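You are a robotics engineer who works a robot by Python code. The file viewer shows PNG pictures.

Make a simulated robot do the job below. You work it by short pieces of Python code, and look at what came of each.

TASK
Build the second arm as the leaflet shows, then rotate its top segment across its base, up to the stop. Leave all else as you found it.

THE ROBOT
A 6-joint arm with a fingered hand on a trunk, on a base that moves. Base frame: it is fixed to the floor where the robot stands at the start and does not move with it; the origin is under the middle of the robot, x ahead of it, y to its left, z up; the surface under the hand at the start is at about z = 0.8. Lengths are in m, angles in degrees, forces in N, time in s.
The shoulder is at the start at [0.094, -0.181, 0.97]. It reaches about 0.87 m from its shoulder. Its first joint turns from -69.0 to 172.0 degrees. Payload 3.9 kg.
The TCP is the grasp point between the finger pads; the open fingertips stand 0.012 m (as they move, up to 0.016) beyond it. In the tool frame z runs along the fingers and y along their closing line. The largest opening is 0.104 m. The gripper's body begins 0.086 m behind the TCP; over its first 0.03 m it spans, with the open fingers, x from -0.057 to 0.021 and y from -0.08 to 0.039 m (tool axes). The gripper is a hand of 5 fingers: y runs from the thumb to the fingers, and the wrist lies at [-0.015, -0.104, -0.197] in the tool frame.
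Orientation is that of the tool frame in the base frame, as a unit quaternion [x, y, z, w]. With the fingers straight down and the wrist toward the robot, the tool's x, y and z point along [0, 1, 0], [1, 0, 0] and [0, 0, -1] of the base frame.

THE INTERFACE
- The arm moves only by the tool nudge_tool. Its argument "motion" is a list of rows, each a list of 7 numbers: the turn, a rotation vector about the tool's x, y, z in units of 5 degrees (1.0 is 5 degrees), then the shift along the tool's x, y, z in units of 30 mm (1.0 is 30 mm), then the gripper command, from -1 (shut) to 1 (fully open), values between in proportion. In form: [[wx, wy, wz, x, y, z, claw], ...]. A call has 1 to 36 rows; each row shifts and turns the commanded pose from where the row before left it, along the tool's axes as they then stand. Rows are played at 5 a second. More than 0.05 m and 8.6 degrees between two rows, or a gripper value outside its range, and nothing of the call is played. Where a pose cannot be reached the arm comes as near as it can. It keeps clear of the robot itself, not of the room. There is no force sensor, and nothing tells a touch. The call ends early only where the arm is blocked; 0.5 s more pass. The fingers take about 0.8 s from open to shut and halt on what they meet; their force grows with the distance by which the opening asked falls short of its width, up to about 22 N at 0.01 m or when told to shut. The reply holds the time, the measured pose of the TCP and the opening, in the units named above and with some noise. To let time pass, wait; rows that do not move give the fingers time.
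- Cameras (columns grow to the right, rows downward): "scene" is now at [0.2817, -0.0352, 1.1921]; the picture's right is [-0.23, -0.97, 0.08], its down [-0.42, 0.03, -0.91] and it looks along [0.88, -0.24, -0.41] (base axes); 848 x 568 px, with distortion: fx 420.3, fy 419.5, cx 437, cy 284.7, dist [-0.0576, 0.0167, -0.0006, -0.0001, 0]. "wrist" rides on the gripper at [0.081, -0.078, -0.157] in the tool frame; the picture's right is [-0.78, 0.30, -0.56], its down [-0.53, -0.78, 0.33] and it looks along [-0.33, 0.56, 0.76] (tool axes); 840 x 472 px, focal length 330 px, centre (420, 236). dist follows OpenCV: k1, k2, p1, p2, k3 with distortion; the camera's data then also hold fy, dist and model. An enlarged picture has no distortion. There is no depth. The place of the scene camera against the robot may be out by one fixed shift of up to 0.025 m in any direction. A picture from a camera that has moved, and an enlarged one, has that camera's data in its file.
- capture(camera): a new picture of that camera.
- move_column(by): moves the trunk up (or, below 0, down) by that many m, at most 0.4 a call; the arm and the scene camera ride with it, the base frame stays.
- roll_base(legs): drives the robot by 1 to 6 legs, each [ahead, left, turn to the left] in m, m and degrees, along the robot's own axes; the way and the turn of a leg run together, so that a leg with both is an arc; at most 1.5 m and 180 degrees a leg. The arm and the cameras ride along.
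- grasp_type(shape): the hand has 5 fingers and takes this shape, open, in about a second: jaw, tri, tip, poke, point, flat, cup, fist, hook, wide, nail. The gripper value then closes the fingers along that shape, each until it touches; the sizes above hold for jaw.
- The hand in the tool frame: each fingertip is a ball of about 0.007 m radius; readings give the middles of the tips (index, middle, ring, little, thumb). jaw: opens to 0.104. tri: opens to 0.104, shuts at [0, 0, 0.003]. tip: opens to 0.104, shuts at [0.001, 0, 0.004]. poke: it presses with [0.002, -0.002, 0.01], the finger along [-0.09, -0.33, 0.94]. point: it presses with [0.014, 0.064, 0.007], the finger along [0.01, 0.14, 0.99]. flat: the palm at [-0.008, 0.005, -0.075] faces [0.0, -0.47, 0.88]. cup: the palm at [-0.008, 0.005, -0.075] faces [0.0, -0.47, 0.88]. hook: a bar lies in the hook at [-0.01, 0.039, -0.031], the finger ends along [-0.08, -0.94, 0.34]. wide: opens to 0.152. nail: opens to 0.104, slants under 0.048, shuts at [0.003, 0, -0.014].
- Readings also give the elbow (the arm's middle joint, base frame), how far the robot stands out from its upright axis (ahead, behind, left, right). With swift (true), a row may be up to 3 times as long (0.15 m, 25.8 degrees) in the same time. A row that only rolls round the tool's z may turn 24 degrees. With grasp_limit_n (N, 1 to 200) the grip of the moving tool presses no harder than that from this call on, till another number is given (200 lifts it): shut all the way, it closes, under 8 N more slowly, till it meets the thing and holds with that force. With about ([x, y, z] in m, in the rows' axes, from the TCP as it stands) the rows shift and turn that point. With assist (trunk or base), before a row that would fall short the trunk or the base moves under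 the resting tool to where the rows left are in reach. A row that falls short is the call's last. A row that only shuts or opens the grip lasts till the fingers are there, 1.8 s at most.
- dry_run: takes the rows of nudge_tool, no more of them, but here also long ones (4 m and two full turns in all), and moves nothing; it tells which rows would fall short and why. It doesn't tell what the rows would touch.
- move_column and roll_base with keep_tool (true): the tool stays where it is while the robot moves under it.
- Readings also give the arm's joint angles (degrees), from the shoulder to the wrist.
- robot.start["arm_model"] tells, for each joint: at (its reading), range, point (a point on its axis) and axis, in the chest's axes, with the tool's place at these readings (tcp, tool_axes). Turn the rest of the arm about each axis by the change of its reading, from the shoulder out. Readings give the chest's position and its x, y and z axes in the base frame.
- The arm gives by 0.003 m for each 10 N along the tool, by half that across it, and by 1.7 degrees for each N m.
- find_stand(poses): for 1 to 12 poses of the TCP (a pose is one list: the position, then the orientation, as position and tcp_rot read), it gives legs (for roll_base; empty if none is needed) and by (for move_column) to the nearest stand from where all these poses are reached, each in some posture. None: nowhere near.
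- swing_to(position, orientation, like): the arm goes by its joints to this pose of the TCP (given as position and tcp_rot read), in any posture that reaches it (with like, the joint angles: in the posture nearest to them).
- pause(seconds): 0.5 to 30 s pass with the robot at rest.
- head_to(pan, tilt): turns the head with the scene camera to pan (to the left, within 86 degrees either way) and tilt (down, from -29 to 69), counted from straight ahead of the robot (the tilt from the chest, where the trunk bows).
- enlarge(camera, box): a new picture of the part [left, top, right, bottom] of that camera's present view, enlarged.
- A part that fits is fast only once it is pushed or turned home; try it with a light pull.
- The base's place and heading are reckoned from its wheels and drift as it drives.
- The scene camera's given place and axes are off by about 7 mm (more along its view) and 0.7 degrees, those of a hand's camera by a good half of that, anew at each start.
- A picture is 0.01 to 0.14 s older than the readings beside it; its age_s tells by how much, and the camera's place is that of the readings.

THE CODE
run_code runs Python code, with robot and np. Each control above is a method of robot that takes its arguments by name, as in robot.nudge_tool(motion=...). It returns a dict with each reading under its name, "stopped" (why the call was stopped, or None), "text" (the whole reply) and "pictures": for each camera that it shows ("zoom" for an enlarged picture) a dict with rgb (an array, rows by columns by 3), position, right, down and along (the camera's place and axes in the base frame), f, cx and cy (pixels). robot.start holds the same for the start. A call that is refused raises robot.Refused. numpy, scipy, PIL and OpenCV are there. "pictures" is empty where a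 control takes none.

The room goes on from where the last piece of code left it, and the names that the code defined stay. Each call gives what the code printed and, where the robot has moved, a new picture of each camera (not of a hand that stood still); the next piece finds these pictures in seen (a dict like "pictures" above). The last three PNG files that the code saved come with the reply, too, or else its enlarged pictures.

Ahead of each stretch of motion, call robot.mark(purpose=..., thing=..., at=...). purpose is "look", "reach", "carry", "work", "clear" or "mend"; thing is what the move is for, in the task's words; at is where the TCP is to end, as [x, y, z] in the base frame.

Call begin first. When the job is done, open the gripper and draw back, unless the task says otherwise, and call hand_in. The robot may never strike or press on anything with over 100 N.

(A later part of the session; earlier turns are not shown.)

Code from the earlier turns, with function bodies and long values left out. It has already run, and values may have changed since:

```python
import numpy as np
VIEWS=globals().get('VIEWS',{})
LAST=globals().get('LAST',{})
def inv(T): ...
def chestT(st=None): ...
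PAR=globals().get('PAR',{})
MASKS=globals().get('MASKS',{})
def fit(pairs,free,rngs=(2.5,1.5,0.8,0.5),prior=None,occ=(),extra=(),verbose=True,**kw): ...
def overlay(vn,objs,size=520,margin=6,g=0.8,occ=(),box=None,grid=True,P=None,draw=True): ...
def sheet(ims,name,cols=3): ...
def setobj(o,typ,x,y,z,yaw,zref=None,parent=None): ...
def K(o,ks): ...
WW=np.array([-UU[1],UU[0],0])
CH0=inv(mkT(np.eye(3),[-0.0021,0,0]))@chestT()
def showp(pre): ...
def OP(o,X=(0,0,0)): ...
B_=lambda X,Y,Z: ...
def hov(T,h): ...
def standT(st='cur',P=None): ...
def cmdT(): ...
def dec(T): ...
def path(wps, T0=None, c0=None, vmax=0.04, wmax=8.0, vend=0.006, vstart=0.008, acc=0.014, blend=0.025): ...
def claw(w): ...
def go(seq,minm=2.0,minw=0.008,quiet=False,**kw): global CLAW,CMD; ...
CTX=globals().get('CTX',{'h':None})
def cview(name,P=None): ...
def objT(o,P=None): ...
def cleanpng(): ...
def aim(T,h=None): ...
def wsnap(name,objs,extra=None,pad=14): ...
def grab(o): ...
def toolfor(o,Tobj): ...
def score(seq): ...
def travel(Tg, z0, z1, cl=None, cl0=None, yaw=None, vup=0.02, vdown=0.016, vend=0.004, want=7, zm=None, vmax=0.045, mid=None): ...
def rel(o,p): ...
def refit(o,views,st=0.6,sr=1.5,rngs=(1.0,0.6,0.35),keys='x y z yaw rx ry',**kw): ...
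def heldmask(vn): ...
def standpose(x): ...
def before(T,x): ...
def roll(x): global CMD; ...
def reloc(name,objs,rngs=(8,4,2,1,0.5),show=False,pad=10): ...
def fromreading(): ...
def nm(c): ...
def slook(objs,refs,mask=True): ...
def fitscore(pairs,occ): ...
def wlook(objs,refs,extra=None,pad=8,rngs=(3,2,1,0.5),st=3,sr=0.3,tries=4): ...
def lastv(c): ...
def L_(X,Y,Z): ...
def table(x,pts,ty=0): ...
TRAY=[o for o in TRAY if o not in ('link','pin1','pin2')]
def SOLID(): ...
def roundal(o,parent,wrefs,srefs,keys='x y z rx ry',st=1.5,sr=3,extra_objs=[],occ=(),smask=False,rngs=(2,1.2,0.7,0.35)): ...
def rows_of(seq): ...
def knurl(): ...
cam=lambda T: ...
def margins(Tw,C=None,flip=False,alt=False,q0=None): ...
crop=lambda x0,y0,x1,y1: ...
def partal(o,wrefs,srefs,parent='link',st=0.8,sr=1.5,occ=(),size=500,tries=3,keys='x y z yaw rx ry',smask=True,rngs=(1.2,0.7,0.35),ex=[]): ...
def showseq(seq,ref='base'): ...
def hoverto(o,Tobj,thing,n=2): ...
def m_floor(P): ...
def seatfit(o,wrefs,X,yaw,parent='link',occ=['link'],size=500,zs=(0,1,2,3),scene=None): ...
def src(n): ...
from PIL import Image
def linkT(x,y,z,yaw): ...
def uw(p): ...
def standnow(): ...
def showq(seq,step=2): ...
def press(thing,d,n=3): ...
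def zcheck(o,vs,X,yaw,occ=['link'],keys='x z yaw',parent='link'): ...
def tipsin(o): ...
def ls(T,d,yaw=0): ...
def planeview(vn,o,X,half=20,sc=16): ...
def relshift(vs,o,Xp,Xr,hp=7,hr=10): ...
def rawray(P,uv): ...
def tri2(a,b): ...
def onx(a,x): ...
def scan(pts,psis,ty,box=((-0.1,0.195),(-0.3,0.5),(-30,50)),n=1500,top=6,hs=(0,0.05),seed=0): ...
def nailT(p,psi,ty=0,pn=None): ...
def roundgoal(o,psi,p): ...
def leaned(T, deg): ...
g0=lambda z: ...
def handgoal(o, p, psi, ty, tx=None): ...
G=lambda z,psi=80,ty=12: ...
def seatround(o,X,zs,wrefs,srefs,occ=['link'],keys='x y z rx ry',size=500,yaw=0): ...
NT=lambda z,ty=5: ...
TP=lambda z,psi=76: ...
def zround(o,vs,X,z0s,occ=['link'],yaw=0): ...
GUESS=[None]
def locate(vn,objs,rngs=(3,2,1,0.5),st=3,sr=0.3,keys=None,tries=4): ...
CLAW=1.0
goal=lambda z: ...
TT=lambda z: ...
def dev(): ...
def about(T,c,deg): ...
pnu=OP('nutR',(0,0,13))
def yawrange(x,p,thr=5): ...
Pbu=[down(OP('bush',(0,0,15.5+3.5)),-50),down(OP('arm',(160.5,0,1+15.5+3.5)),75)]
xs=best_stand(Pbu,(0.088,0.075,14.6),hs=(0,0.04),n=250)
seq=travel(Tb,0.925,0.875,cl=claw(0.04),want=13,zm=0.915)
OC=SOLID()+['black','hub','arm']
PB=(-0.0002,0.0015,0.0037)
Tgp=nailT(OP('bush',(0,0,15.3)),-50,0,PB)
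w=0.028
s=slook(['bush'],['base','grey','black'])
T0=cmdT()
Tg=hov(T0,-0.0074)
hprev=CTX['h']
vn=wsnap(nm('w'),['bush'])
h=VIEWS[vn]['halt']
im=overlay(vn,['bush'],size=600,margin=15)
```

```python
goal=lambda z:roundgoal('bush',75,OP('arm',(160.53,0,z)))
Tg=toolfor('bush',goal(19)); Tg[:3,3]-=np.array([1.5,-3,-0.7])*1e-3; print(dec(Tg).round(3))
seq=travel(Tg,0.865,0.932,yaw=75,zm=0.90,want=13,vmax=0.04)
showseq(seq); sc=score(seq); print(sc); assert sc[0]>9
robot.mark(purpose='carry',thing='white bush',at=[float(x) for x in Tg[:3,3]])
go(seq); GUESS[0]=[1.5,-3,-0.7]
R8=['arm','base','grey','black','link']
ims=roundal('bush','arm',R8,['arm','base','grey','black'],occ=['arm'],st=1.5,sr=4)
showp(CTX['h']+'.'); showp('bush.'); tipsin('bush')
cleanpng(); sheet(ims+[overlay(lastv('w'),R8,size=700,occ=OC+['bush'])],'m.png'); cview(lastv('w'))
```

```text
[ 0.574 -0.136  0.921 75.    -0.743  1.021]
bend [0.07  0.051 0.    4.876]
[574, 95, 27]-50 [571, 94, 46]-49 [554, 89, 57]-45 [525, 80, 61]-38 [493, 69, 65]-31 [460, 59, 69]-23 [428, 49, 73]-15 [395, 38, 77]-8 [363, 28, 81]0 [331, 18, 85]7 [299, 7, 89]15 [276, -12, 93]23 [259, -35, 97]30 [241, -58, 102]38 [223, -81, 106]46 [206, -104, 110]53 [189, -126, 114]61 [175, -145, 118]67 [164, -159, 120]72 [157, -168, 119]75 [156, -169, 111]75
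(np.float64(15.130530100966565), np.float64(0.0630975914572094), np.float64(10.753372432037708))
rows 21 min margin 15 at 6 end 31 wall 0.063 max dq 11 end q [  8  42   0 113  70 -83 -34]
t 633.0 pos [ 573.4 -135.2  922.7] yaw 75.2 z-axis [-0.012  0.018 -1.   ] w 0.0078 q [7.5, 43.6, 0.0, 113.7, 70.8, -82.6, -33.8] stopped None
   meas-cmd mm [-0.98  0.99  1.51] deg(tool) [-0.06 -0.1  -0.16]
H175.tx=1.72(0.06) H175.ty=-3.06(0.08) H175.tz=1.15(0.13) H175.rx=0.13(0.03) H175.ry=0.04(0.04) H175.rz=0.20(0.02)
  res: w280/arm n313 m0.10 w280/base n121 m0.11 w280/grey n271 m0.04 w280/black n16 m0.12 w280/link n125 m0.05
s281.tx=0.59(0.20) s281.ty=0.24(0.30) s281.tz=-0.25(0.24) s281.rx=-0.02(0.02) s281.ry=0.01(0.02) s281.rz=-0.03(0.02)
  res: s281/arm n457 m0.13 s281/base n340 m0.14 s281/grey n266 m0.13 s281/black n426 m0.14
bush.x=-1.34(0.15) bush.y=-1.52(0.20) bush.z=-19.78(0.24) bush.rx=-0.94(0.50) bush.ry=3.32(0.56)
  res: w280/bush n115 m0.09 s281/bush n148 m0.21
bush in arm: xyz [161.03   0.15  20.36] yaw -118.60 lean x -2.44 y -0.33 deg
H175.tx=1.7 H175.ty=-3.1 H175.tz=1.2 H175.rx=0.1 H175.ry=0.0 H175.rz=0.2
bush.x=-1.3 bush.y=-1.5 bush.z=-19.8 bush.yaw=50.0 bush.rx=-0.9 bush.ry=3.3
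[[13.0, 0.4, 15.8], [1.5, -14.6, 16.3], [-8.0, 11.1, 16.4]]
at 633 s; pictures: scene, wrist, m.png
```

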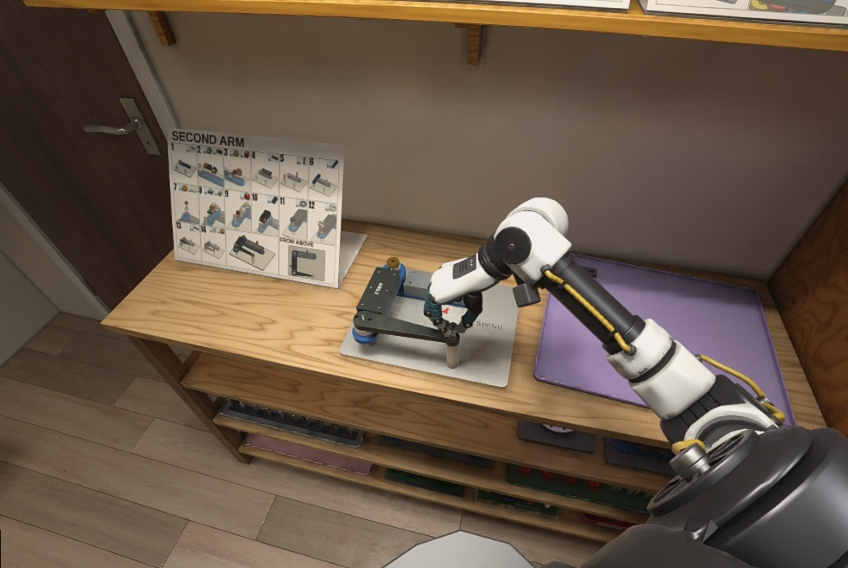

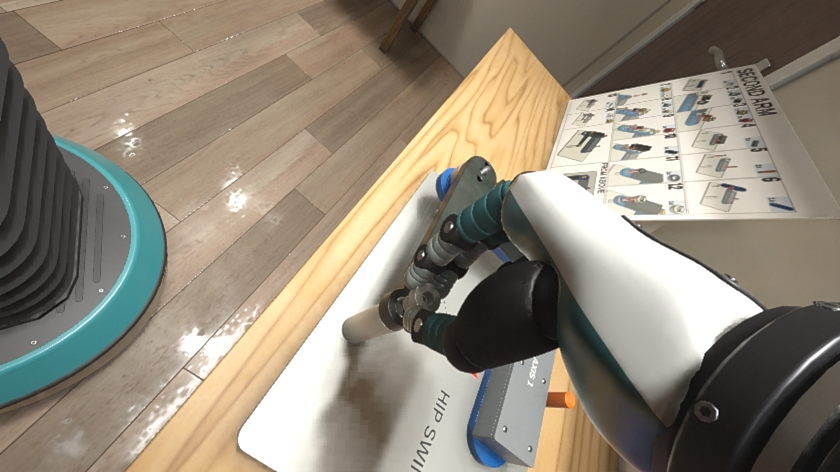

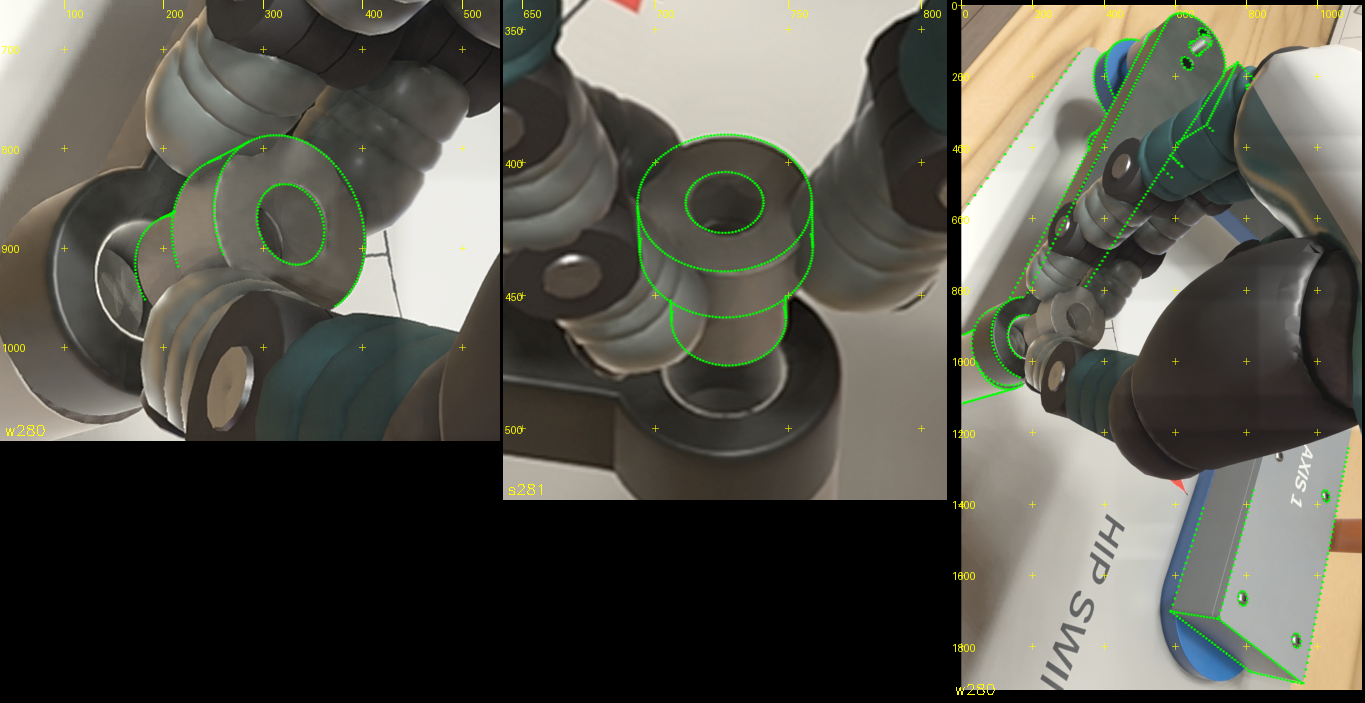

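```python
TT=lambda z:aim(toolfor('bush',goal(z)))
robot.mark(purpose='work',thing='white bush',at=[float(x) for x in TT(5.5)[:3,3]])
d0=dev()
go([(TT(z),CLAW) for z in (18,15.5,13.5,11.6,10)])
e=dev()[2]-d0[2]; print('held up by',e)
if e<1.5: go([(TT(z),CLAW) for z in (7.5,5.5)])
ims=roundal('bush','arm',R8,['arm','base','grey','black'],occ=['arm'],st=0.8,sr=3)
showp(CTX['h']+'.'); showp('bush.'); tipsin('bush')
cleanpng(); sheet(ims,'m.png')
```

```text
rows 5 min margin 32 at 0 end 32 wall 0.264 max dq 4 end q [  6  44   0 112  73 -78 -37]
t 634.3 pos [ 574.4 -136.1  909.9] yaw 74.7 z-axis [ 0.002  0.06  -0.998] w 0.0078 q [4.9, 44.8, 0.0, 113.0, 72.5, -77.3, -35.6] stopped None
   meas-cmd mm [ 0.22  0.38 -0.95] deg(tool) [-0.16 -0.05  0.12]
held up by -2.4583293312433474
rows 2 min margin 33 at 0 end 33 wall 0.267 max dq 2 end q [  6  44   0 111  72 -78 -37]
t 635.2 pos [ 574.2 -136.8  908.3] yaw 74.7 z-axis [ 0.006  0.06  -0.998] w 0.0083 q [4.7, 44.3, 0.0, 112.6, 72.0, -77.3, -36.1] stopped None
   meas-cmd mm [ 0.02 -0.32  1.95] deg(tool) [-0.19 -0.28  0.12]
H176.tx=1.29(0.07) H176.ty=-2.60(0.10) H176.tz=0.63(0.13) H176.rx=0.19(0.04) H176.ry=-0.24(0.04) H176.rz=-0.10(0.03)
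  res: w282/arm n268 m0.12 w282/base n117 m0.10 w282/grey n270 m0.03 w282/black n27 m0.16 w282/link n116 m0.05
s283.tx=0.80(0.20) s283.ty=0.22(0.31) s283.tz=-0.03(0.25) s283.rx=-0.04(0.02) s283.ry=0.02(0.02) s283.rz=-0.04(0.02)
  res: s283/arm n437 m0.14 s283/base n356 m0.11 s283/grey n274 m0.11 s283/black n429 m0.14
bush.x=-1.48(0.38) bush.y=-1.51(0.33) bush.z=-19.40(0.24) bush.rx=-1.34(0.91) bush.ry=2.92(1.18)
  res: w282/bush n93 m0.07 s283/bush n116 m0.14
bush in arm: xyz [160.42  -0.48   5.36] yaw -119.16 lean x 0.64 y -0.55 deg
H176.tx=1.3 H176.ty=-2.6 H176.tz=0.6 H176.rx=0.2 H176.ry=-0.2 H176.rz=-0.1
bush.x=-1.5 bush.y=-1.5 bush.z=-19.4 bush.yaw=50.0 bush.rx=-1.3 bush.ry=2.9
[[12.1, -0.2, 16.1], [1.6, -14.9, 15.8], [-8.0, 10.8, 16.2]]
at 635 s; pictures: scene, wrist, m.png
```

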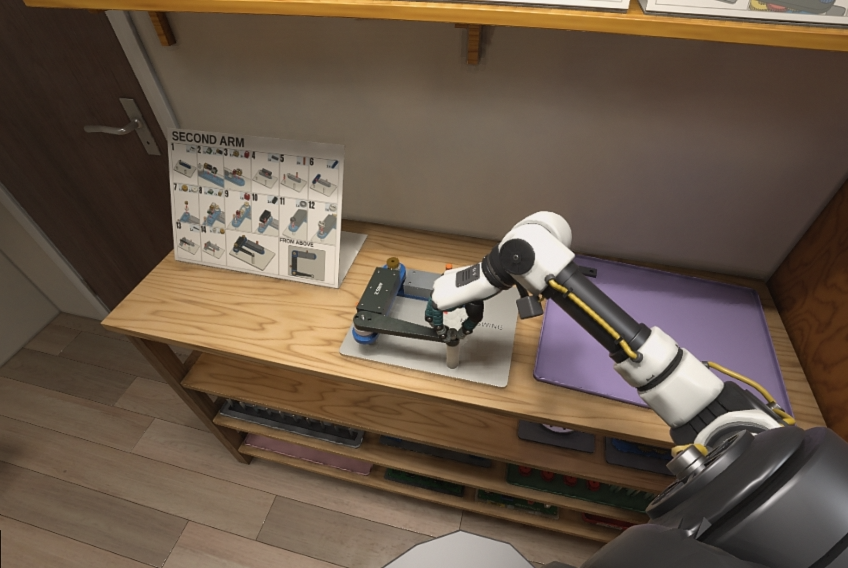

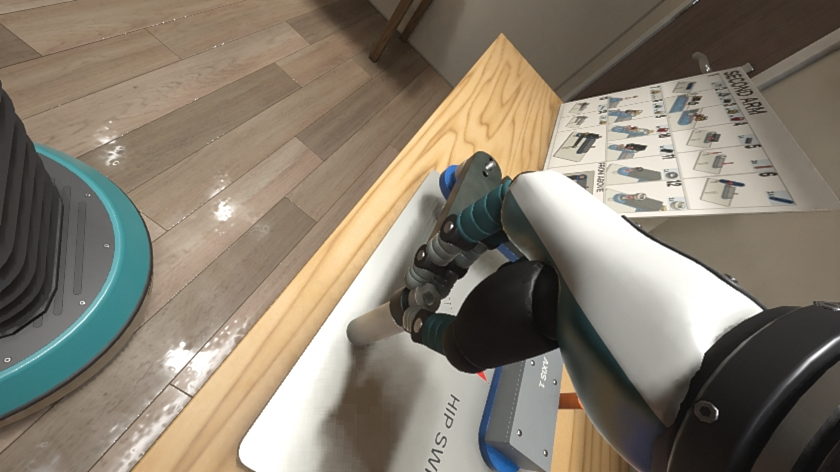

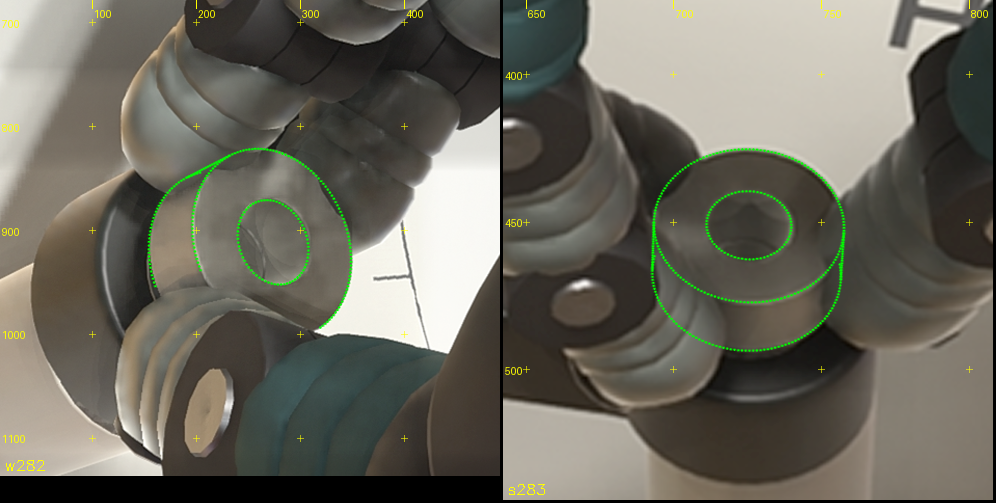

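```python
T0=cmdT(); T1=hov(T0,0.0012)
robot.mark(purpose='clear',thing='white bush',at=[float(x) for x in T1[:3,3]])
go([(T1,claw(0.02))])
def bushfit(zs):
    vn=wlook(['bush'],R8,pad=8,tries=2); heldmask(vn); s=slook(['bush'],['arm','base','grey','black']); MASKS[s]=[]; vs=[vn,s]; best=None
    for z in zs:
        setobj('bush','bush',160.53,0,z,0,parent='arm'); cview(vn)
        refit('bush',vs,st=0.8,sr=2,keys='x y z rx ry',rngs=(1,0.6,0.35),occ=['arm'],verbose=False); s_=fitscore([(v,'bush') for v in vs],['arm'])
        if best is None or s_>best[0]: best=(s_,{k:PAR[k] for k in K('bush','x y z yaw rx ry')})
    PAR.update(best[1]); rel('bush','arm'); ims=[overlay(v,['bush'],size=500,occ=['arm'],margin=12) for v in vs]; cview(vn); return ims
ims=bushfit((1,2.4,4,5.4)); tipsin('bush'); showp(CTX['h']+'.')
cleanpng(); sheet(ims,'m.png')
```

```text
rows 1 min margin 33 at 0 end 33 wall 0.268 max dq 1 end q [  6  44   0 111  72 -78 -37]
t 635.9 pos [ 573.6 -136.6  908.7] yaw 74.7 z-axis [-0.     0.061 -0.998] w 0.016 q [4.6, 44.5, 0.0, 112.8, 72.2, -77.2, -35.9] stopped None
   meas-cmd mm [-0.58 -0.13  1.15] deg(tool) [-0.14  0.06  0.13]
H177.tx=0.72(0.07) H177.ty=-3.02(0.10) H177.tz=0.30(0.14) H177.rx=0.17(0.04) H177.ry=-0.10(0.04) H177.rz=-0.10(0.03)
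  res: w284/arm n264 m0.11 w284/base n106 m0.17 w284/grey n278 m0.04 w284/black n27 m0.17 w284/link n112 m0.08
s285.tx=0.49(0.21) s285.ty=0.40(0.31) s285.tz=-0.20(0.25) s285.rx=-0.03(0.02) s285.ry=0.02(0.02) s285.rz=-0.01(0.02)
  res: s285/arm n424 m0.18 s285/base n351 m0.16 s285/grey n287 m0.14 s285/black n442 m0.16
bush in arm: xyz [160.66   0.12   3.07] yaw -0.00 lean x 0.30 y 0.66 deg
[[-9.5, -13.5, 19.4], [-16.2, 2.3, 20.0], [17.7, 0.5, 18.9]]
H177.tx=0.7 H177.ty=-3.0 H177.tz=0.3 H177.rx=0.2 H177.ry=-0.1 H177.rz=-0.1
at 636 s; pictures: scene, wrist, m.png
```

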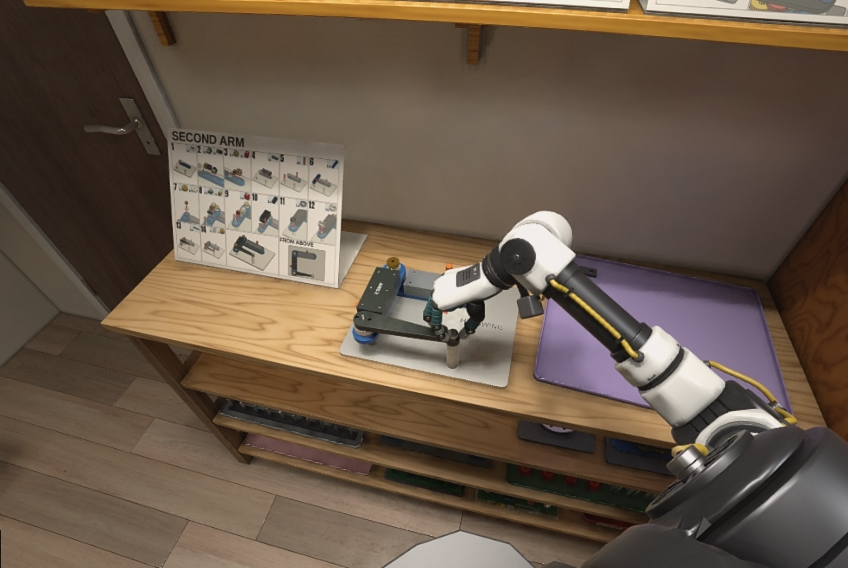

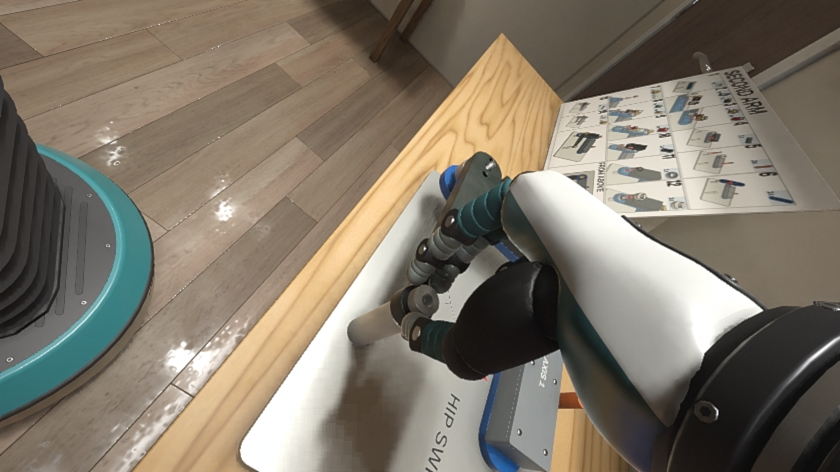

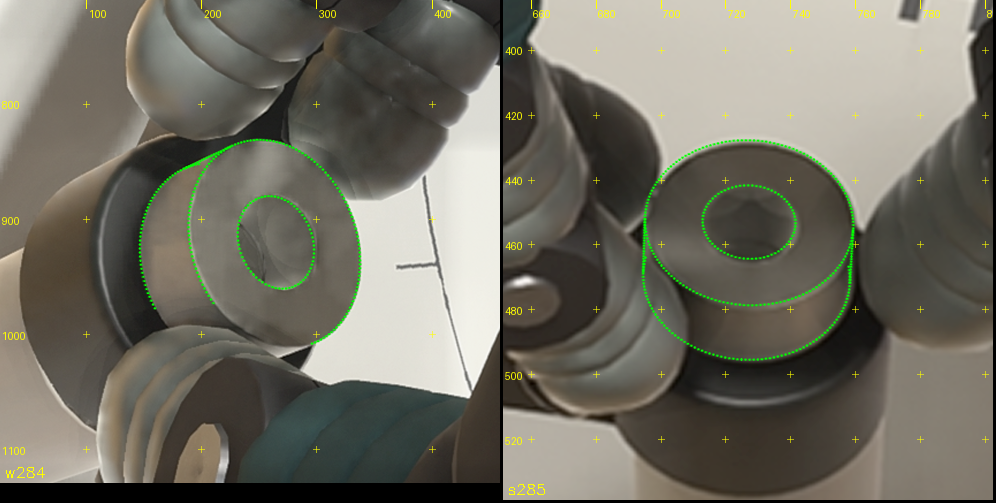

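```python
BT=lambda z:aim(nailT(OP('arm',(160.55,0,z)),75,0,(-0.0003,0.0018,0.0037)))
robot.mark(purpose='work',thing='white bush',at=[float(x) for x in BT(22)[:3,3]])
T0=cmdT()
go([(hov(T0,0.006),claw(0.02)),(BT(33.5),claw(0.02)),(BT(33.5),-1.0),(BT(32),-1.0)],grasp_limit_n=22)
print(LAST['width'],np.round(np.array(LAST['fingertips'])*1e3,1).tolist())
ims=bushfit((3,)); tipsin('bush'); showp(CTX['h']+'.')
cleanpng(); sheet(ims,'m.png')
```

```text
rows 4 min margin 31 at 1 end 32 wall 0.266 max dq 5 end q [  8  42   0 112  69 -83 -35]
t 638.3 pos [ 574.2 -138.9  918.3] yaw 74.9 z-axis [-0.    -0.002 -1.   ] w 0.0 q [7.2, 43.0, 0.0, 113.9, 68.9, -82.9, -34.0] stopped None
   meas-cmd mm [-1.39 -0.22  0.74] deg(tool) [-0.07 -0.07  0.16]
0.0 [[7.6, 2.0, 4.3], [-9.1, 1.8, 2.9], [-24.7, -6.7, -57.2], [-35.5, -8.1, -63.0], [-0.6, -4.3, 2.1]]
H178.tx=1.09(0.07) H178.ty=-3.14(0.09) H178.tz=1.47(0.14) H178.rx=0.16(0.04) H178.ry=0.08(0.05) H178.rz=-0.09(0.02)
  res: w286/arm n307 m0.11 w286/base n113 m0.13 w286/grey n262 m0.04 w286/black n34 m0.25 w286/link n120 m0.06
s287.tx=0.46(0.22) s287.ty=0.45(0.31) s287.tz=-0.13(0.26) s287.rx=-0.02(0.02) s287.ry=0.03(0.02) s287.rz=-0.02(0.02)
  res: s287/arm n453 m0.20 s287/base n348 m0.16 s287/grey n258 m0.15 s287/black n433 m0.16
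bush in arm: xyz [160.98   0.29   3.11] yaw -0.00 lean x -0.72 y -0.17 deg
[[1.2, -7.6, 29.5], [-1.8, 8.8, 30.8], [5.8, 1.7, 31.6]]
H178.tx=1.1 H178.ty=-3.1 H178.tz=1.5 H178.rx=0.2 H178.ry=0.1 H178.rz=-0.1
at 638 s; pictures: scene, wrist, m.png
```

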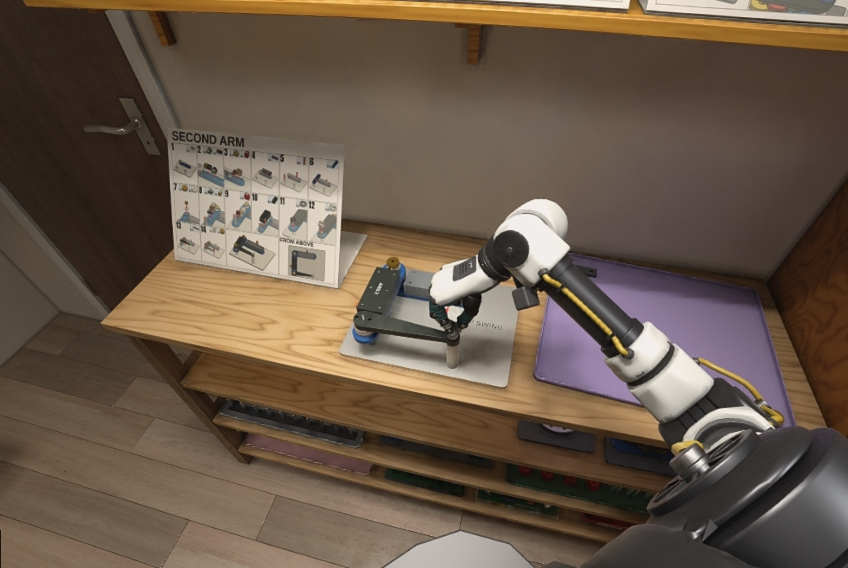

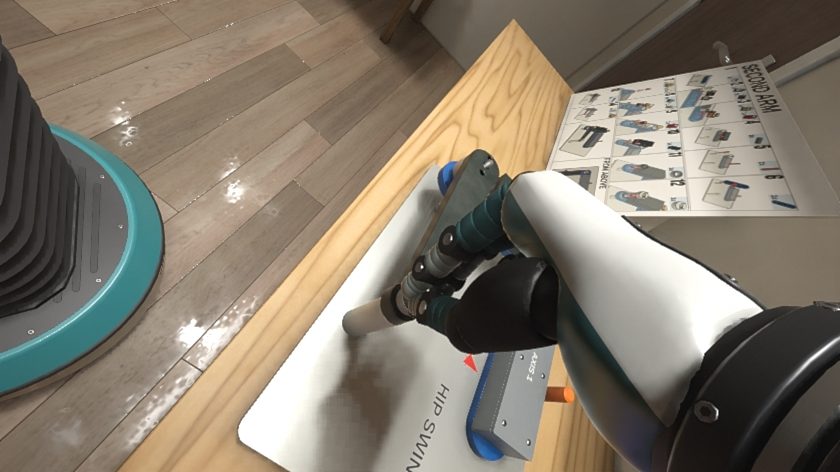

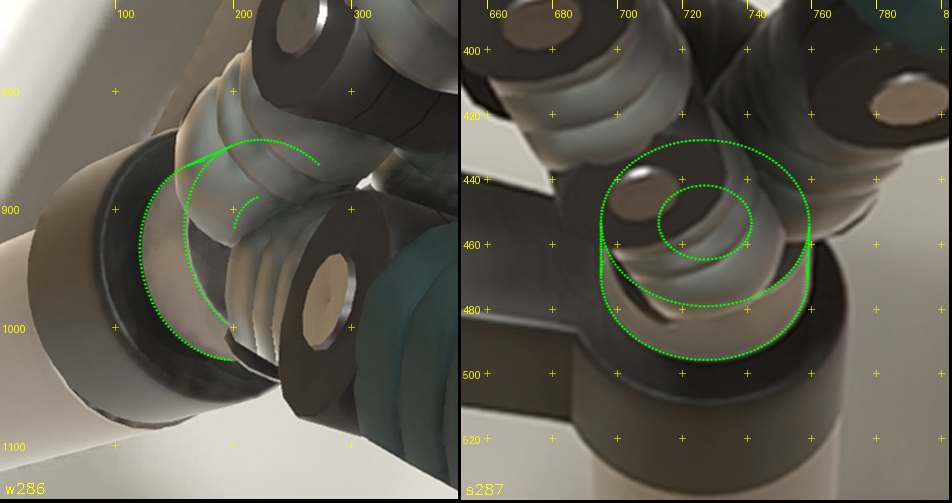

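```python
T0=cmdT(); dxy=objT('arm')[:3,:3]@np.array([-1.0,-0.8,0])*1e-3
def sh(T,d,z):
    T=T.copy(); T[:3,3]+=d+[0,0,z*1e-3]; return T
go([(sh(T0,dxy,-z),CLAW) for z in (2,4.5,7.2,10,12.5,12.5)]); GUESS[0][2]+=7
print(LAST['width'],np.round(np.array(LAST['fingertips'])*1e3,1).tolist())
ims=bushfit((1,2,3)); tipsin('bush'); showp(CTX['h']+'.')
cleanpng(); sheet(ims,'m.png')
```

```text
rows 6 min margin 31 at 0 end 32 wall 0.281 max dq 2 end q [  7  41   0 111  67 -83 -37]
t 639.6 pos [ 575.2 -136.7  914.7] yaw 75.1 z-axis [ 0.005  0.005 -1.   ] w 0.0 q [7.3, 41.8, 0.0, 113.1, 68.1, -82.6, -35.2] stopped None
   meas-cmd mm [-0.04  0.74  9.64] deg(tool) [-0.56 -0.24  0.05]
0.0 [[7.3, 2.0, 2.8], [-10.7, -2.8, 1.5], [-25.0, -5.5, -64.9], [-36.8, -5.3, -69.8], [0.5, 0.1, 0.3]]
H179.tx=1.28(0.07) H179.ty=-1.34(0.09) H179.tz=10.02(0.14) H179.rx=0.51(0.04) H179.ry=-0.29(0.05) H179.rz=0.03(0.02)
  res: w288/arm n292 m0.12 w288/base n127 m0.14 w288/grey n262 m0.06 w288/black n26 m0.21 w288/link n121 m0.07
s289.tx=0.75(0.21) s289.ty=0.39(0.31) s289.tz=0.07(0.27) s289.rx=-0.05(0.02) s289.ry=0.03(0.02) s289.rz=-0.01(0.02)
  res: s289/arm n436 m0.19 s289/base n351 m0.14 s289/grey n265 m0.15 s289/black n453 m0.17
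bush in arm: xyz [161.    -0.41   2.89] yaw -0.00 lean x -0.47 y -0.28 deg
[[-1.7, -8.0, 27.3], [-0.5, 10.6, 28.5], [-1.1, -0.9, 29.7]]
H179.tx=1.3 H179.ty=-1.3 H179.tz=10.0 H179.rx=0.5 H179.ry=-0.3 H179.rz=0.0
at 640 s; pictures: scene, wrist, m.png
```

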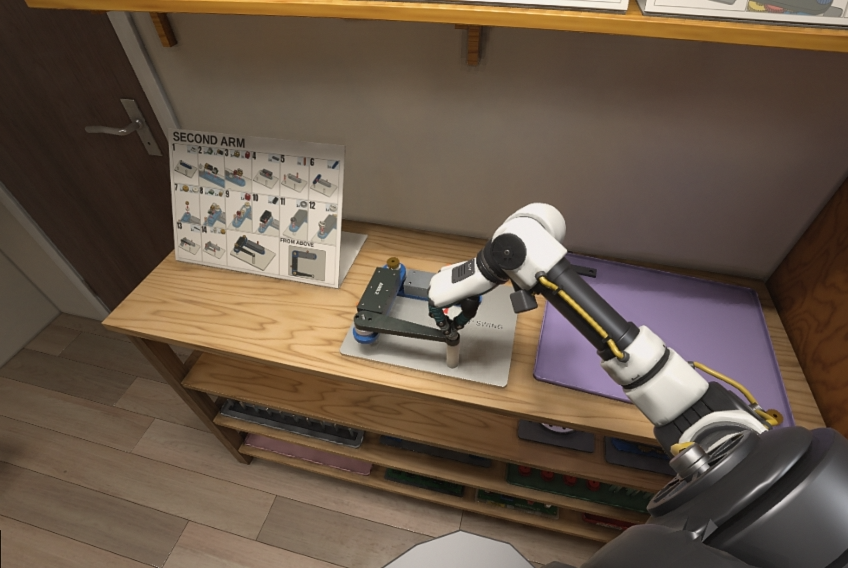

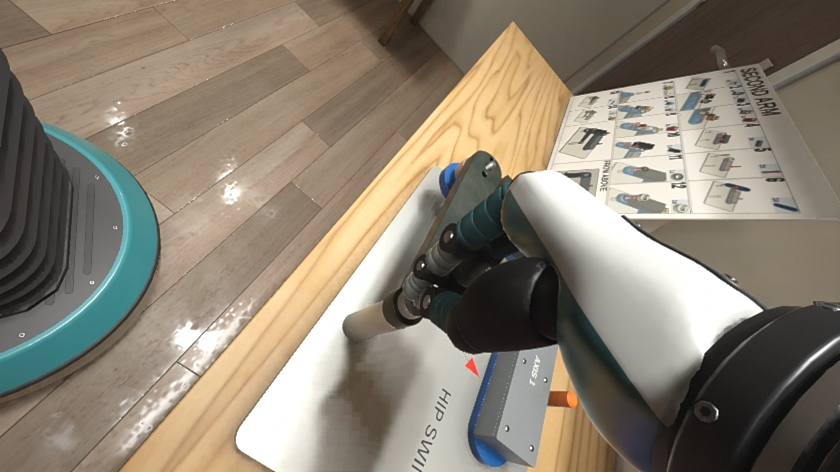

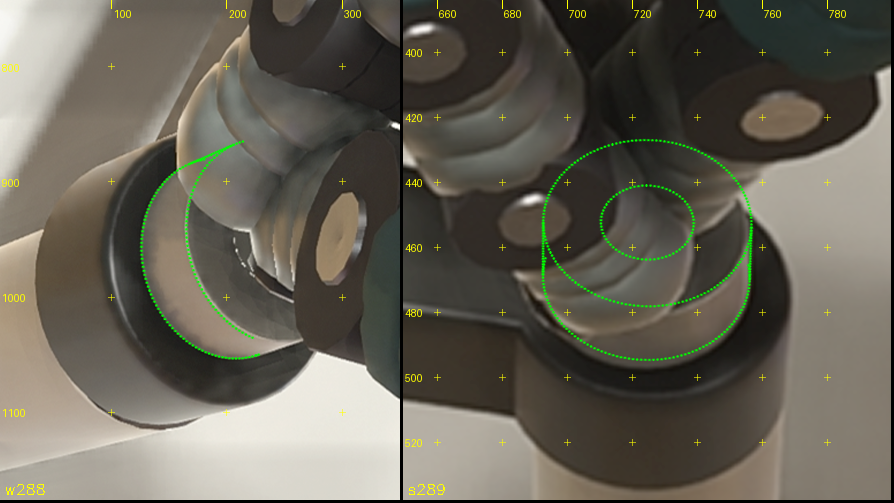

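```python
def profile_im(vs,X,half=16,sc=16):
    return np.hstack([planeview(v,'arm',X,half,sc) for v in vs])
a=profile_im(['w284','w286','w288'],(160.53,0,13.0)); b=profile_im(['s285','s287','s289'],(160.53,0,13.0))
cleanpng(); Image.fromarray(np.vstack([a,b])).save('m.png')
for v in ['w288','s289']:
    V=cview(v); d=inv(objT('arm'))[:3,:3]@(OP('arm',(160.53,0,13))-np.array(V['position'])); print(v,'1 mm up looks like',(d[:2]/-d[2]).round(2))
cview('w288')
```

```text
w288 1 mm up looks like [-0.54  0.39]
s289 1 mm up looks like [-0.15  0.75]
at 640 s; pictures: m.png
```

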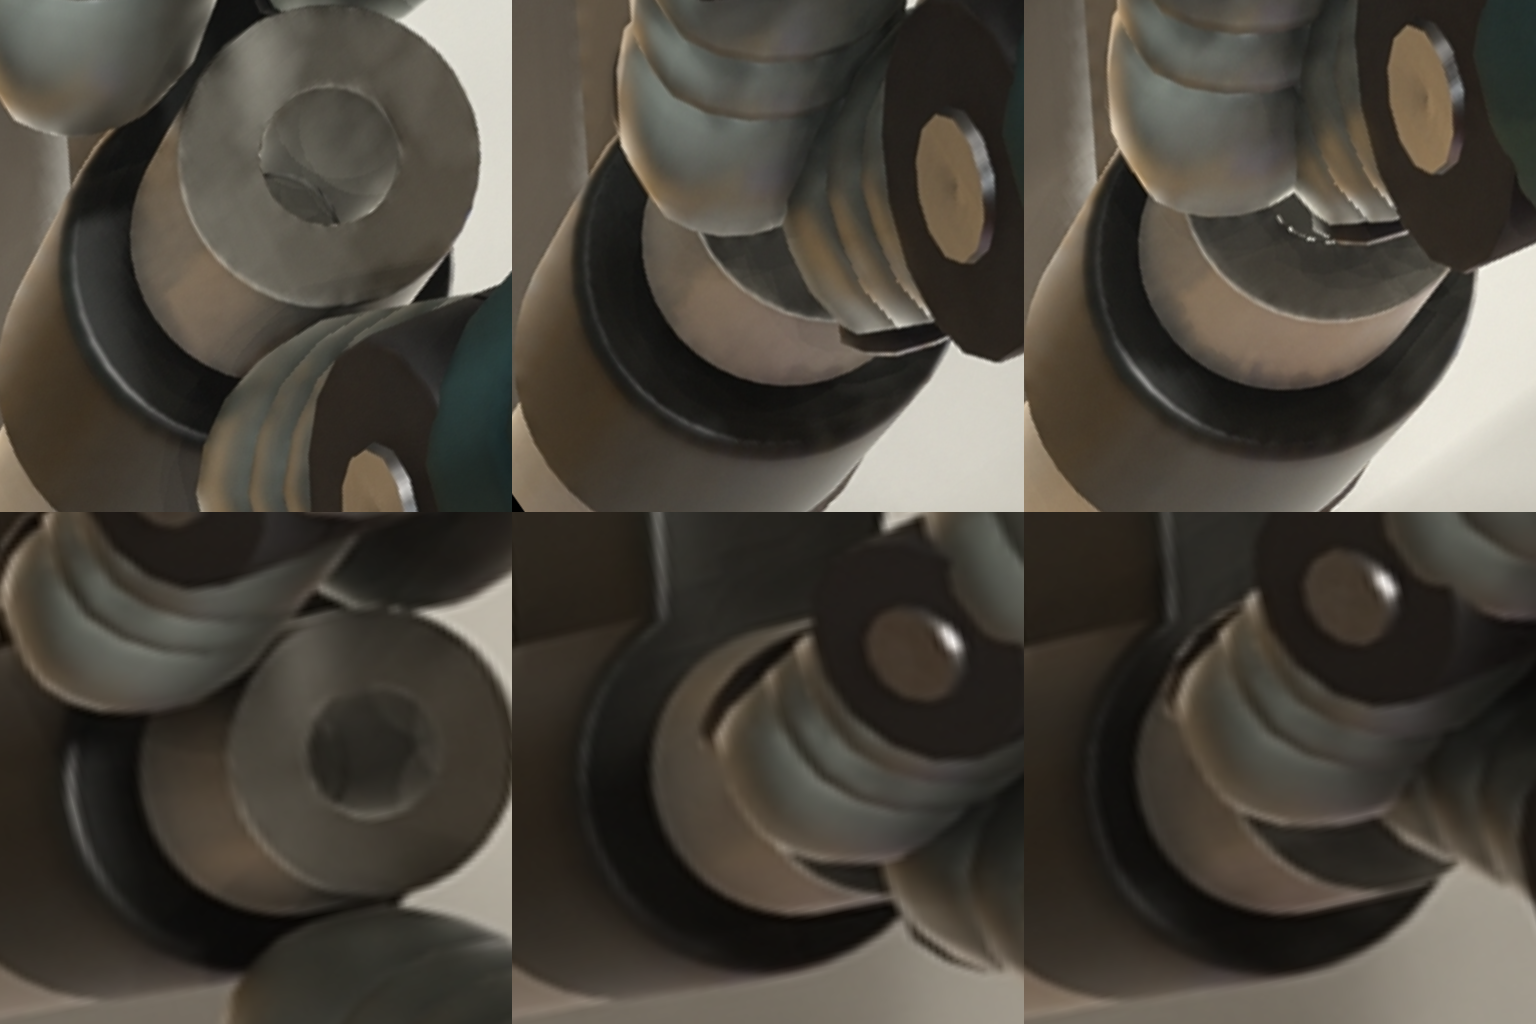

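```python
setobj('bush','bush',160.53,0,1.2,0,parent='arm')
pel=L_(162.57,0,58)
for x in [(-0.029,0.12,9.4),(-0.035,0.125,11),(-0.025,0.089,13.5)]:
    print(x,yawrange(x,pel)); table(x,[('nutR',pnu),('elbow',pel),('cover',L_(120,0,40))])
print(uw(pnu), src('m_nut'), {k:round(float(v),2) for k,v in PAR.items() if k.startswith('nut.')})
```

```text
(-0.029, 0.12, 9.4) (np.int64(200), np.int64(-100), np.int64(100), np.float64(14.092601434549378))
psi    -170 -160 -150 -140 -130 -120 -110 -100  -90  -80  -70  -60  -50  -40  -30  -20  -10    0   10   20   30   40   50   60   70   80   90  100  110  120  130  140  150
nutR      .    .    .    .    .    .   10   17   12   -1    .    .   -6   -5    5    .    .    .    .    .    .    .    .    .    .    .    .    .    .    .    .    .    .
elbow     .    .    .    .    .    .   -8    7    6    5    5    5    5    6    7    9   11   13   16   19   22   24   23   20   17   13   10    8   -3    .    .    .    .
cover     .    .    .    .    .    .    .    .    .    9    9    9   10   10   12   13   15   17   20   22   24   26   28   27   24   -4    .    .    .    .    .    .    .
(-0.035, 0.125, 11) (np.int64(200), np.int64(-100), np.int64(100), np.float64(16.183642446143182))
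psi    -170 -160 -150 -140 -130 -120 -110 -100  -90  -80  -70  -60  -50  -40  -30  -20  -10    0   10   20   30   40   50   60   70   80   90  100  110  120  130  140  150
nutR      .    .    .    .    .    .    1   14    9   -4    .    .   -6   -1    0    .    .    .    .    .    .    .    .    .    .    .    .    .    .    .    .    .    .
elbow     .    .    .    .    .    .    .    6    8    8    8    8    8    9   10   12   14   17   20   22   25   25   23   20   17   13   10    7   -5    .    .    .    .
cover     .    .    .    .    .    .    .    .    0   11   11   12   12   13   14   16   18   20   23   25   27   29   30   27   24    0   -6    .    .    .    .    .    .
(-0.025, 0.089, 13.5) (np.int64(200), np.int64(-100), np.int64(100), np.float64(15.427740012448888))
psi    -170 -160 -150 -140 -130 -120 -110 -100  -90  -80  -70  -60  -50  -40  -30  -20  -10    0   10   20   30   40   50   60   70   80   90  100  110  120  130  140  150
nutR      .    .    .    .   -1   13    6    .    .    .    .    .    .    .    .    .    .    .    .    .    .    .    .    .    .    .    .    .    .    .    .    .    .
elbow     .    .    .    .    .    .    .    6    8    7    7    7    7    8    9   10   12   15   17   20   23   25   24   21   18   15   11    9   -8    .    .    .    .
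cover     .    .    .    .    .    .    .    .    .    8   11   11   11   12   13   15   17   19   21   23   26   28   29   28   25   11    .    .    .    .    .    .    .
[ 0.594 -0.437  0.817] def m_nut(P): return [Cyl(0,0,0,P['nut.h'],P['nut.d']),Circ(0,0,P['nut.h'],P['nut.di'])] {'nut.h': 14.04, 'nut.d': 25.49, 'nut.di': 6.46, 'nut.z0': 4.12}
at 640 s; pictures: none, as the robot has not moved
```

```python
xs=np.array([-0.03,0.121,9.8])
PNu=(-0.0002,0.001,0.0035)
Tn=nailT(OP('nutR',(0,0,9.2)),-100,0,PNu)
Th=hov(Tn,0.04); Th[:3,3]+=0.008*WW; Tb=before(Th,xs); print(dec(Th).round(3),dec(Tb).round(3),uw(Tb[:3,3]),margins(np.array([Tb]),standT()@chestT())[1:3])
x0=standnow(); print(x0)
for t in np.linspace(0,1,5):
    x=x0+(xs-x0)*t; T=standpose(x)@inv(standpose(xs))@Th; print(uw(T[:3,3]),(inv(objT('base'))@T)[:3,3].round(3),margins(np.array([T]),standpose(x)@CH0)[1:3])
seq=travel(Tb,0.935,0.875,cl=claw(0.042),want=13,yaw=-90)
showseq(seq); print(score(seq)); print(len(seq),robot.dry_run(motion=rows_of(seq[:36]))['text'][:150])
```

```text
[   0.357   -0.64     0.857 -100.       0.       0.   ] [  0.539  -0.693   0.857 -89.63    0.      0.   ] [ 0.781 -0.4    0.857] (array([18.6374]), array([0.0789]))
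[ 0.0685  0.0279 20.1701]
[ 0.781 -0.4    0.857] [0.675 0.038 0.047] (array([16.9395]), array([0.0789]))
[ 0.737 -0.408  0.857] [ 0.684 -0.007  0.047] (array([16.9395]), array([0.0717]))
[ 0.691 -0.416  0.857] [ 0.692 -0.053  0.047] (array([16.9395]), array([0.0656]))
[ 0.643 -0.423  0.857] [ 0.698 -0.1    0.047] (array([16.9395]), array([0.0605]))
[ 0.594 -0.428  0.857] [ 0.704 -0.149  0.047] (array([16.9395]), array([0.0554]))
bend [  0.054  -0.014   0.    -45.815]
[157, -167, 110]75 [162, -164, 123]72 [173, -157, 123]67 [188, -147, 121]59 [203, -138, 120]51 [219, -128, 118]43 [234, -118, 116]35 [249, -109, 114]27 [265, -99, 112]19 [280, -89, 110]11 [295, -79, 108]4 [311, -70, 107]-4 [326, -60, 105]-12 [341, -50, 103]-20 [357, -40, 101]-28 [372, -31, 99]-36 [387, -21, 97]-44 [406, -11, 95]-52 [447, -2, 90]-59 [491, 5, 86]-65 [534, 13, 81]-71 [578, 21, 76]-76 [615, 27, 72]-82 [644, 33, 69]-85 [665, 36, 65]-88 [675, 38, 55]-90 [675, 38, 47]-90
(np.float64(-37.57701017243451), np.float64(0.07892142792687813), np.float64(34.377467707849405))
27 would fall short: row 7, 8, 9, 10, 26, 27 (row 7: the arm can't take that pose from this posture; short by 0.006 m and 2.0 degrees; another posture of
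at 640 s; pictures: scene, wrist
```

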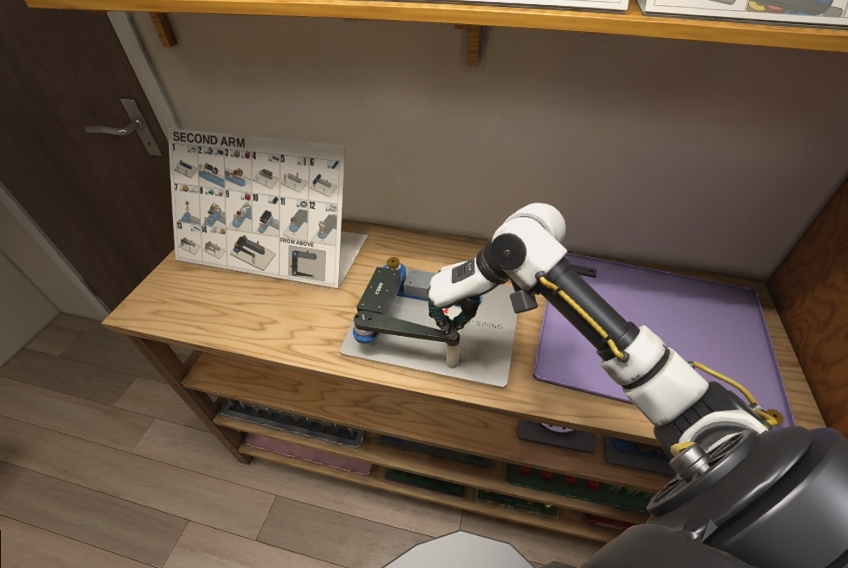

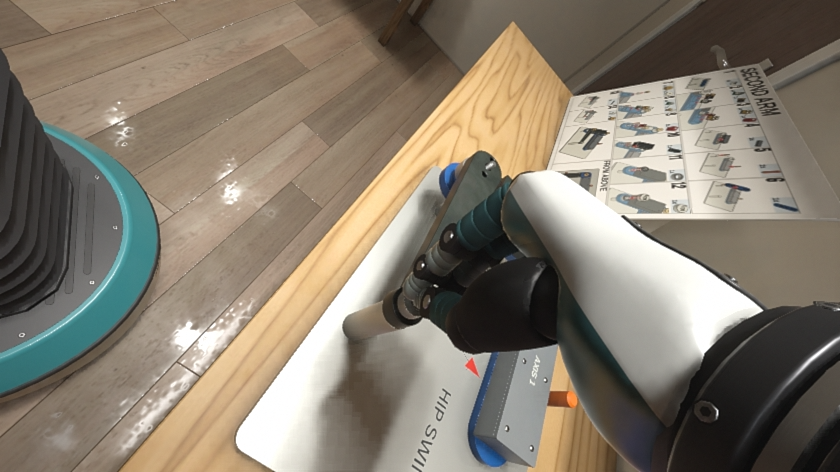

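```python
def bw(X,Y,Z,psi): return np.r_[B_(X,Y,Z),psi,0,0]
g=dec(Tb); a_=dec(cmdT()); up=a_.copy(); up[2]=0.928; ov=g.copy(); ov[2]=0.872
best=None; rng=np.random.default_rng(0)
p0=np.array([225,-80,106,46, 300,0,88,15, 480,45,72,-40.])
for i in range(40):
    p=p0+(0 if i==0 else rng.normal(size=12)*np.tile([15,15,0,8],3)) if best is None or i<15 else best[2]+rng.normal(size=12)*np.tile([8,8,0,4],3)
    sq=path([(up,None,0.02),(bw(*p[:4]),claw(0.01),0.045),(bw(*p[4:8]),claw(0.02),0.045),(bw(*p[8:]),claw(0.035),0.045),(ov,claw(0.042),0.045),(g,claw(0.042),0.016)],vmax=0.045,blend=0.04,vend=0.004)
    m,w_,dq=score(sq); sc=min(m,w_*600,16)-0.03*len(sq)
    if best is None or sc>best[0]: best=(sc,sq,p)
    if m>=16: break
seq=best[1]; showseq(seq); print(score(seq)); print(len(seq),robot.dry_run(motion=rows_of(seq[:36]))['text'][:150])
```

```text
[157, -167, 110]75 [164, -159, 116]71 [174, -146, 114]65 [187, -129, 110]57 [203, -109, 107]49 [232, -76, 101]43 [261, -43, 96]39 [291, -9, 91]35 [313, 12, 87]27 [324, 19, 85]19 [336, 26, 84]11 [347, 33, 82]3 [358, 40, 81]-5 [369, 47, 79]-13 [380, 53, 78]-21 [391, 60, 76]-29 [402, 67, 75]-37 [414, 74, 73]-45 [439, 75, 71]-53 [483, 69, 70]-60 [527, 62, 68]-67 [571, 55, 66]-74 [610, 48, 65]-80 [640, 44, 63]-84 [662, 40, 61]-88 [675, 38, 55]-90 [675, 38, 47]-90
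(np.float64(16.140827597730162), np.float64(0.07892142792687813), np.float64(11.040000627263254))
27 every row is in reach
fingertips at the last pose, as now bent (base frame): [[0.54, -0.708, 0.854], [0.522, -0.704, 0.856], [0.508, -0.701, 0.922], [
at 640 s; pictures: scene, wrist
```

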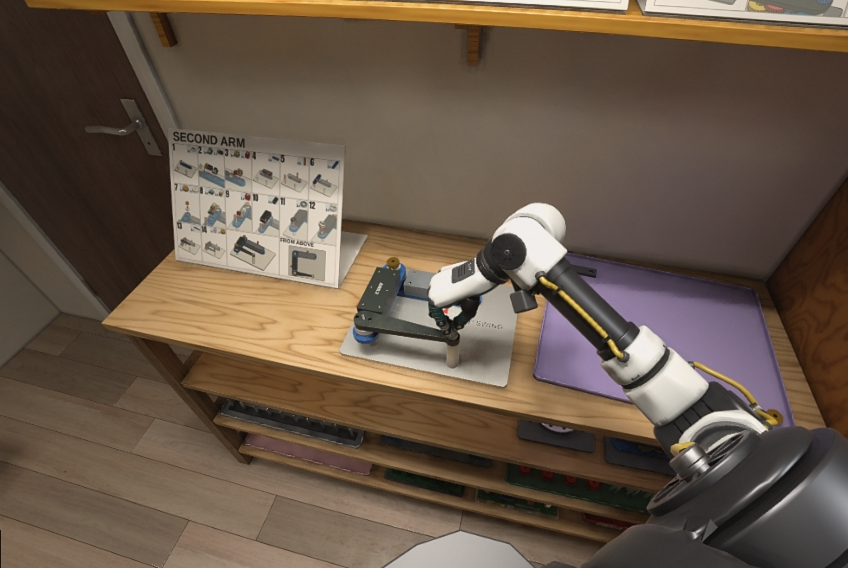

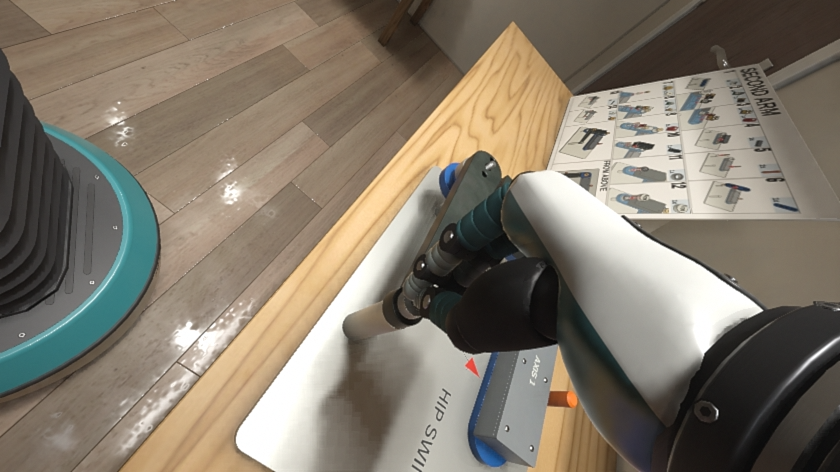

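```python
seq=[(hov(cmdT(),0.008),CLAW)]+seq
robot.mark(purpose='reach',thing='second gold nut',at=[float(x) for x in Tn[:3,3]])
go(seq)
s=slook(['bush'],['arm','base','grey','black']); MASKS[s]=[]
for z0 in (0.8,1.8,3):
    setobj('chk','bush',160.53,0,z0,0,parent='arm'); fit([(s,'chk')],['chk.z'],rngs=(0.8,0.5,0.3),occ=['arm'],verbose=False); print('bush z %.2f score %.0f'%(PAR['chk.z'],fitscore([(s,'chk')],['arm'])))
im1=overlay(s,['bush'],size=500,occ=['arm'],margin=14)
roll(xs)
s=nm('s'); reloc(s,['base','low','grey','pin2'])
OC=SOLID()+['black','hub','arm']
fit([(s,'link'),(s,'black')],['link.yaw'],rngs=(2,1,0.5),occ=OC)
fit([(s,'arm')],['arm.yaw'],rngs=(2,1,0.5),occ=OC)
GUESS[0]=[-1.5,0.6,-0.5]
vn=wlook(['nutR'],['nutR'],st=4)
cleanpng(); sheet([im1,overlay(vn,['nutR'],size=500,margin=15)],'m.png')
```

```text
rows 28 min margin 16 at 25 end 19 wall 0.079 max dq 11 end q [ -7  65   0  54  33 -65  92]
t 646.4 pos [ 537.7 -693.7  856.4] yaw -89.5 z-axis [ 0.004  0.    -1.   ] w 0.0413 q [-16.7, 69.3, 0.0, 60.8, 39.1, -63.7, 98.5] stopped None
   meas-cmd mm [-0.83 -0.45 -0.31] deg(tool) [ 0.    0.23 -0.09]
s290.tx=0.20(0.21) s290.ty=0.22(0.28) s290.tz=-0.01(0.25) s290.rx=-0.02(0.02) s290.ry=0.01(0.02) s290.rz=-0.02(0.02)
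  res: s290/arm n399 m0.22 s290/base n354 m0.15 s290/grey n574 m0.09 s290/black n436 m0.15
bush z 1.45 score 25
bush z 1.94 score 27
bush z 2.52 score 24
leg [ -0.016   0.135 -10.37 ] asked [0.027 0.116] 9.2 got [0.0263, 0.1126, 9.5] None
getcmd n 60 rms 0.50 vs tracked mm [ 0.32  0.74 -0.27] deg [-0.08 -0.04  0.06] reading-cmd [-0.32 -0.74  0.27]
t 648.4 pos [ 358.6 -642.4  856.6] yaw -99.8 z-axis [ 0.     0.004 -1.   ] w 0.0413 q [-15.7, 68.9, 0.0, 60.3, 38.9, -64.1, 97.6] stopped None
S15.tx=1.24(0.06) S15.ty=12.88(0.04) S15.rz=0.54(0.02)
  res: s291/base n404 m0.15 s291/low n185 m0.09 s291/grey n532 m0.23 s291/pin2 n145 m0.19
link.yaw=-90.27(0.02)
  res: s291/link n313 m0.09 s291/black n427 m0.28
arm.yaw=89.88(0.03)
  res: s291/arm n439 m0.16
H181.tx=-1.21(0.49) H181.ty=-2.47(0.37) H181.tz=-2.43(0.92) H181.rx=0.00(0.29) H181.ry=0.01(0.29) H181.rz=0.00(0.30)
  res: w292/nutR n126 m0.05
at 648 s; pictures: scene, wrist, m.png
```

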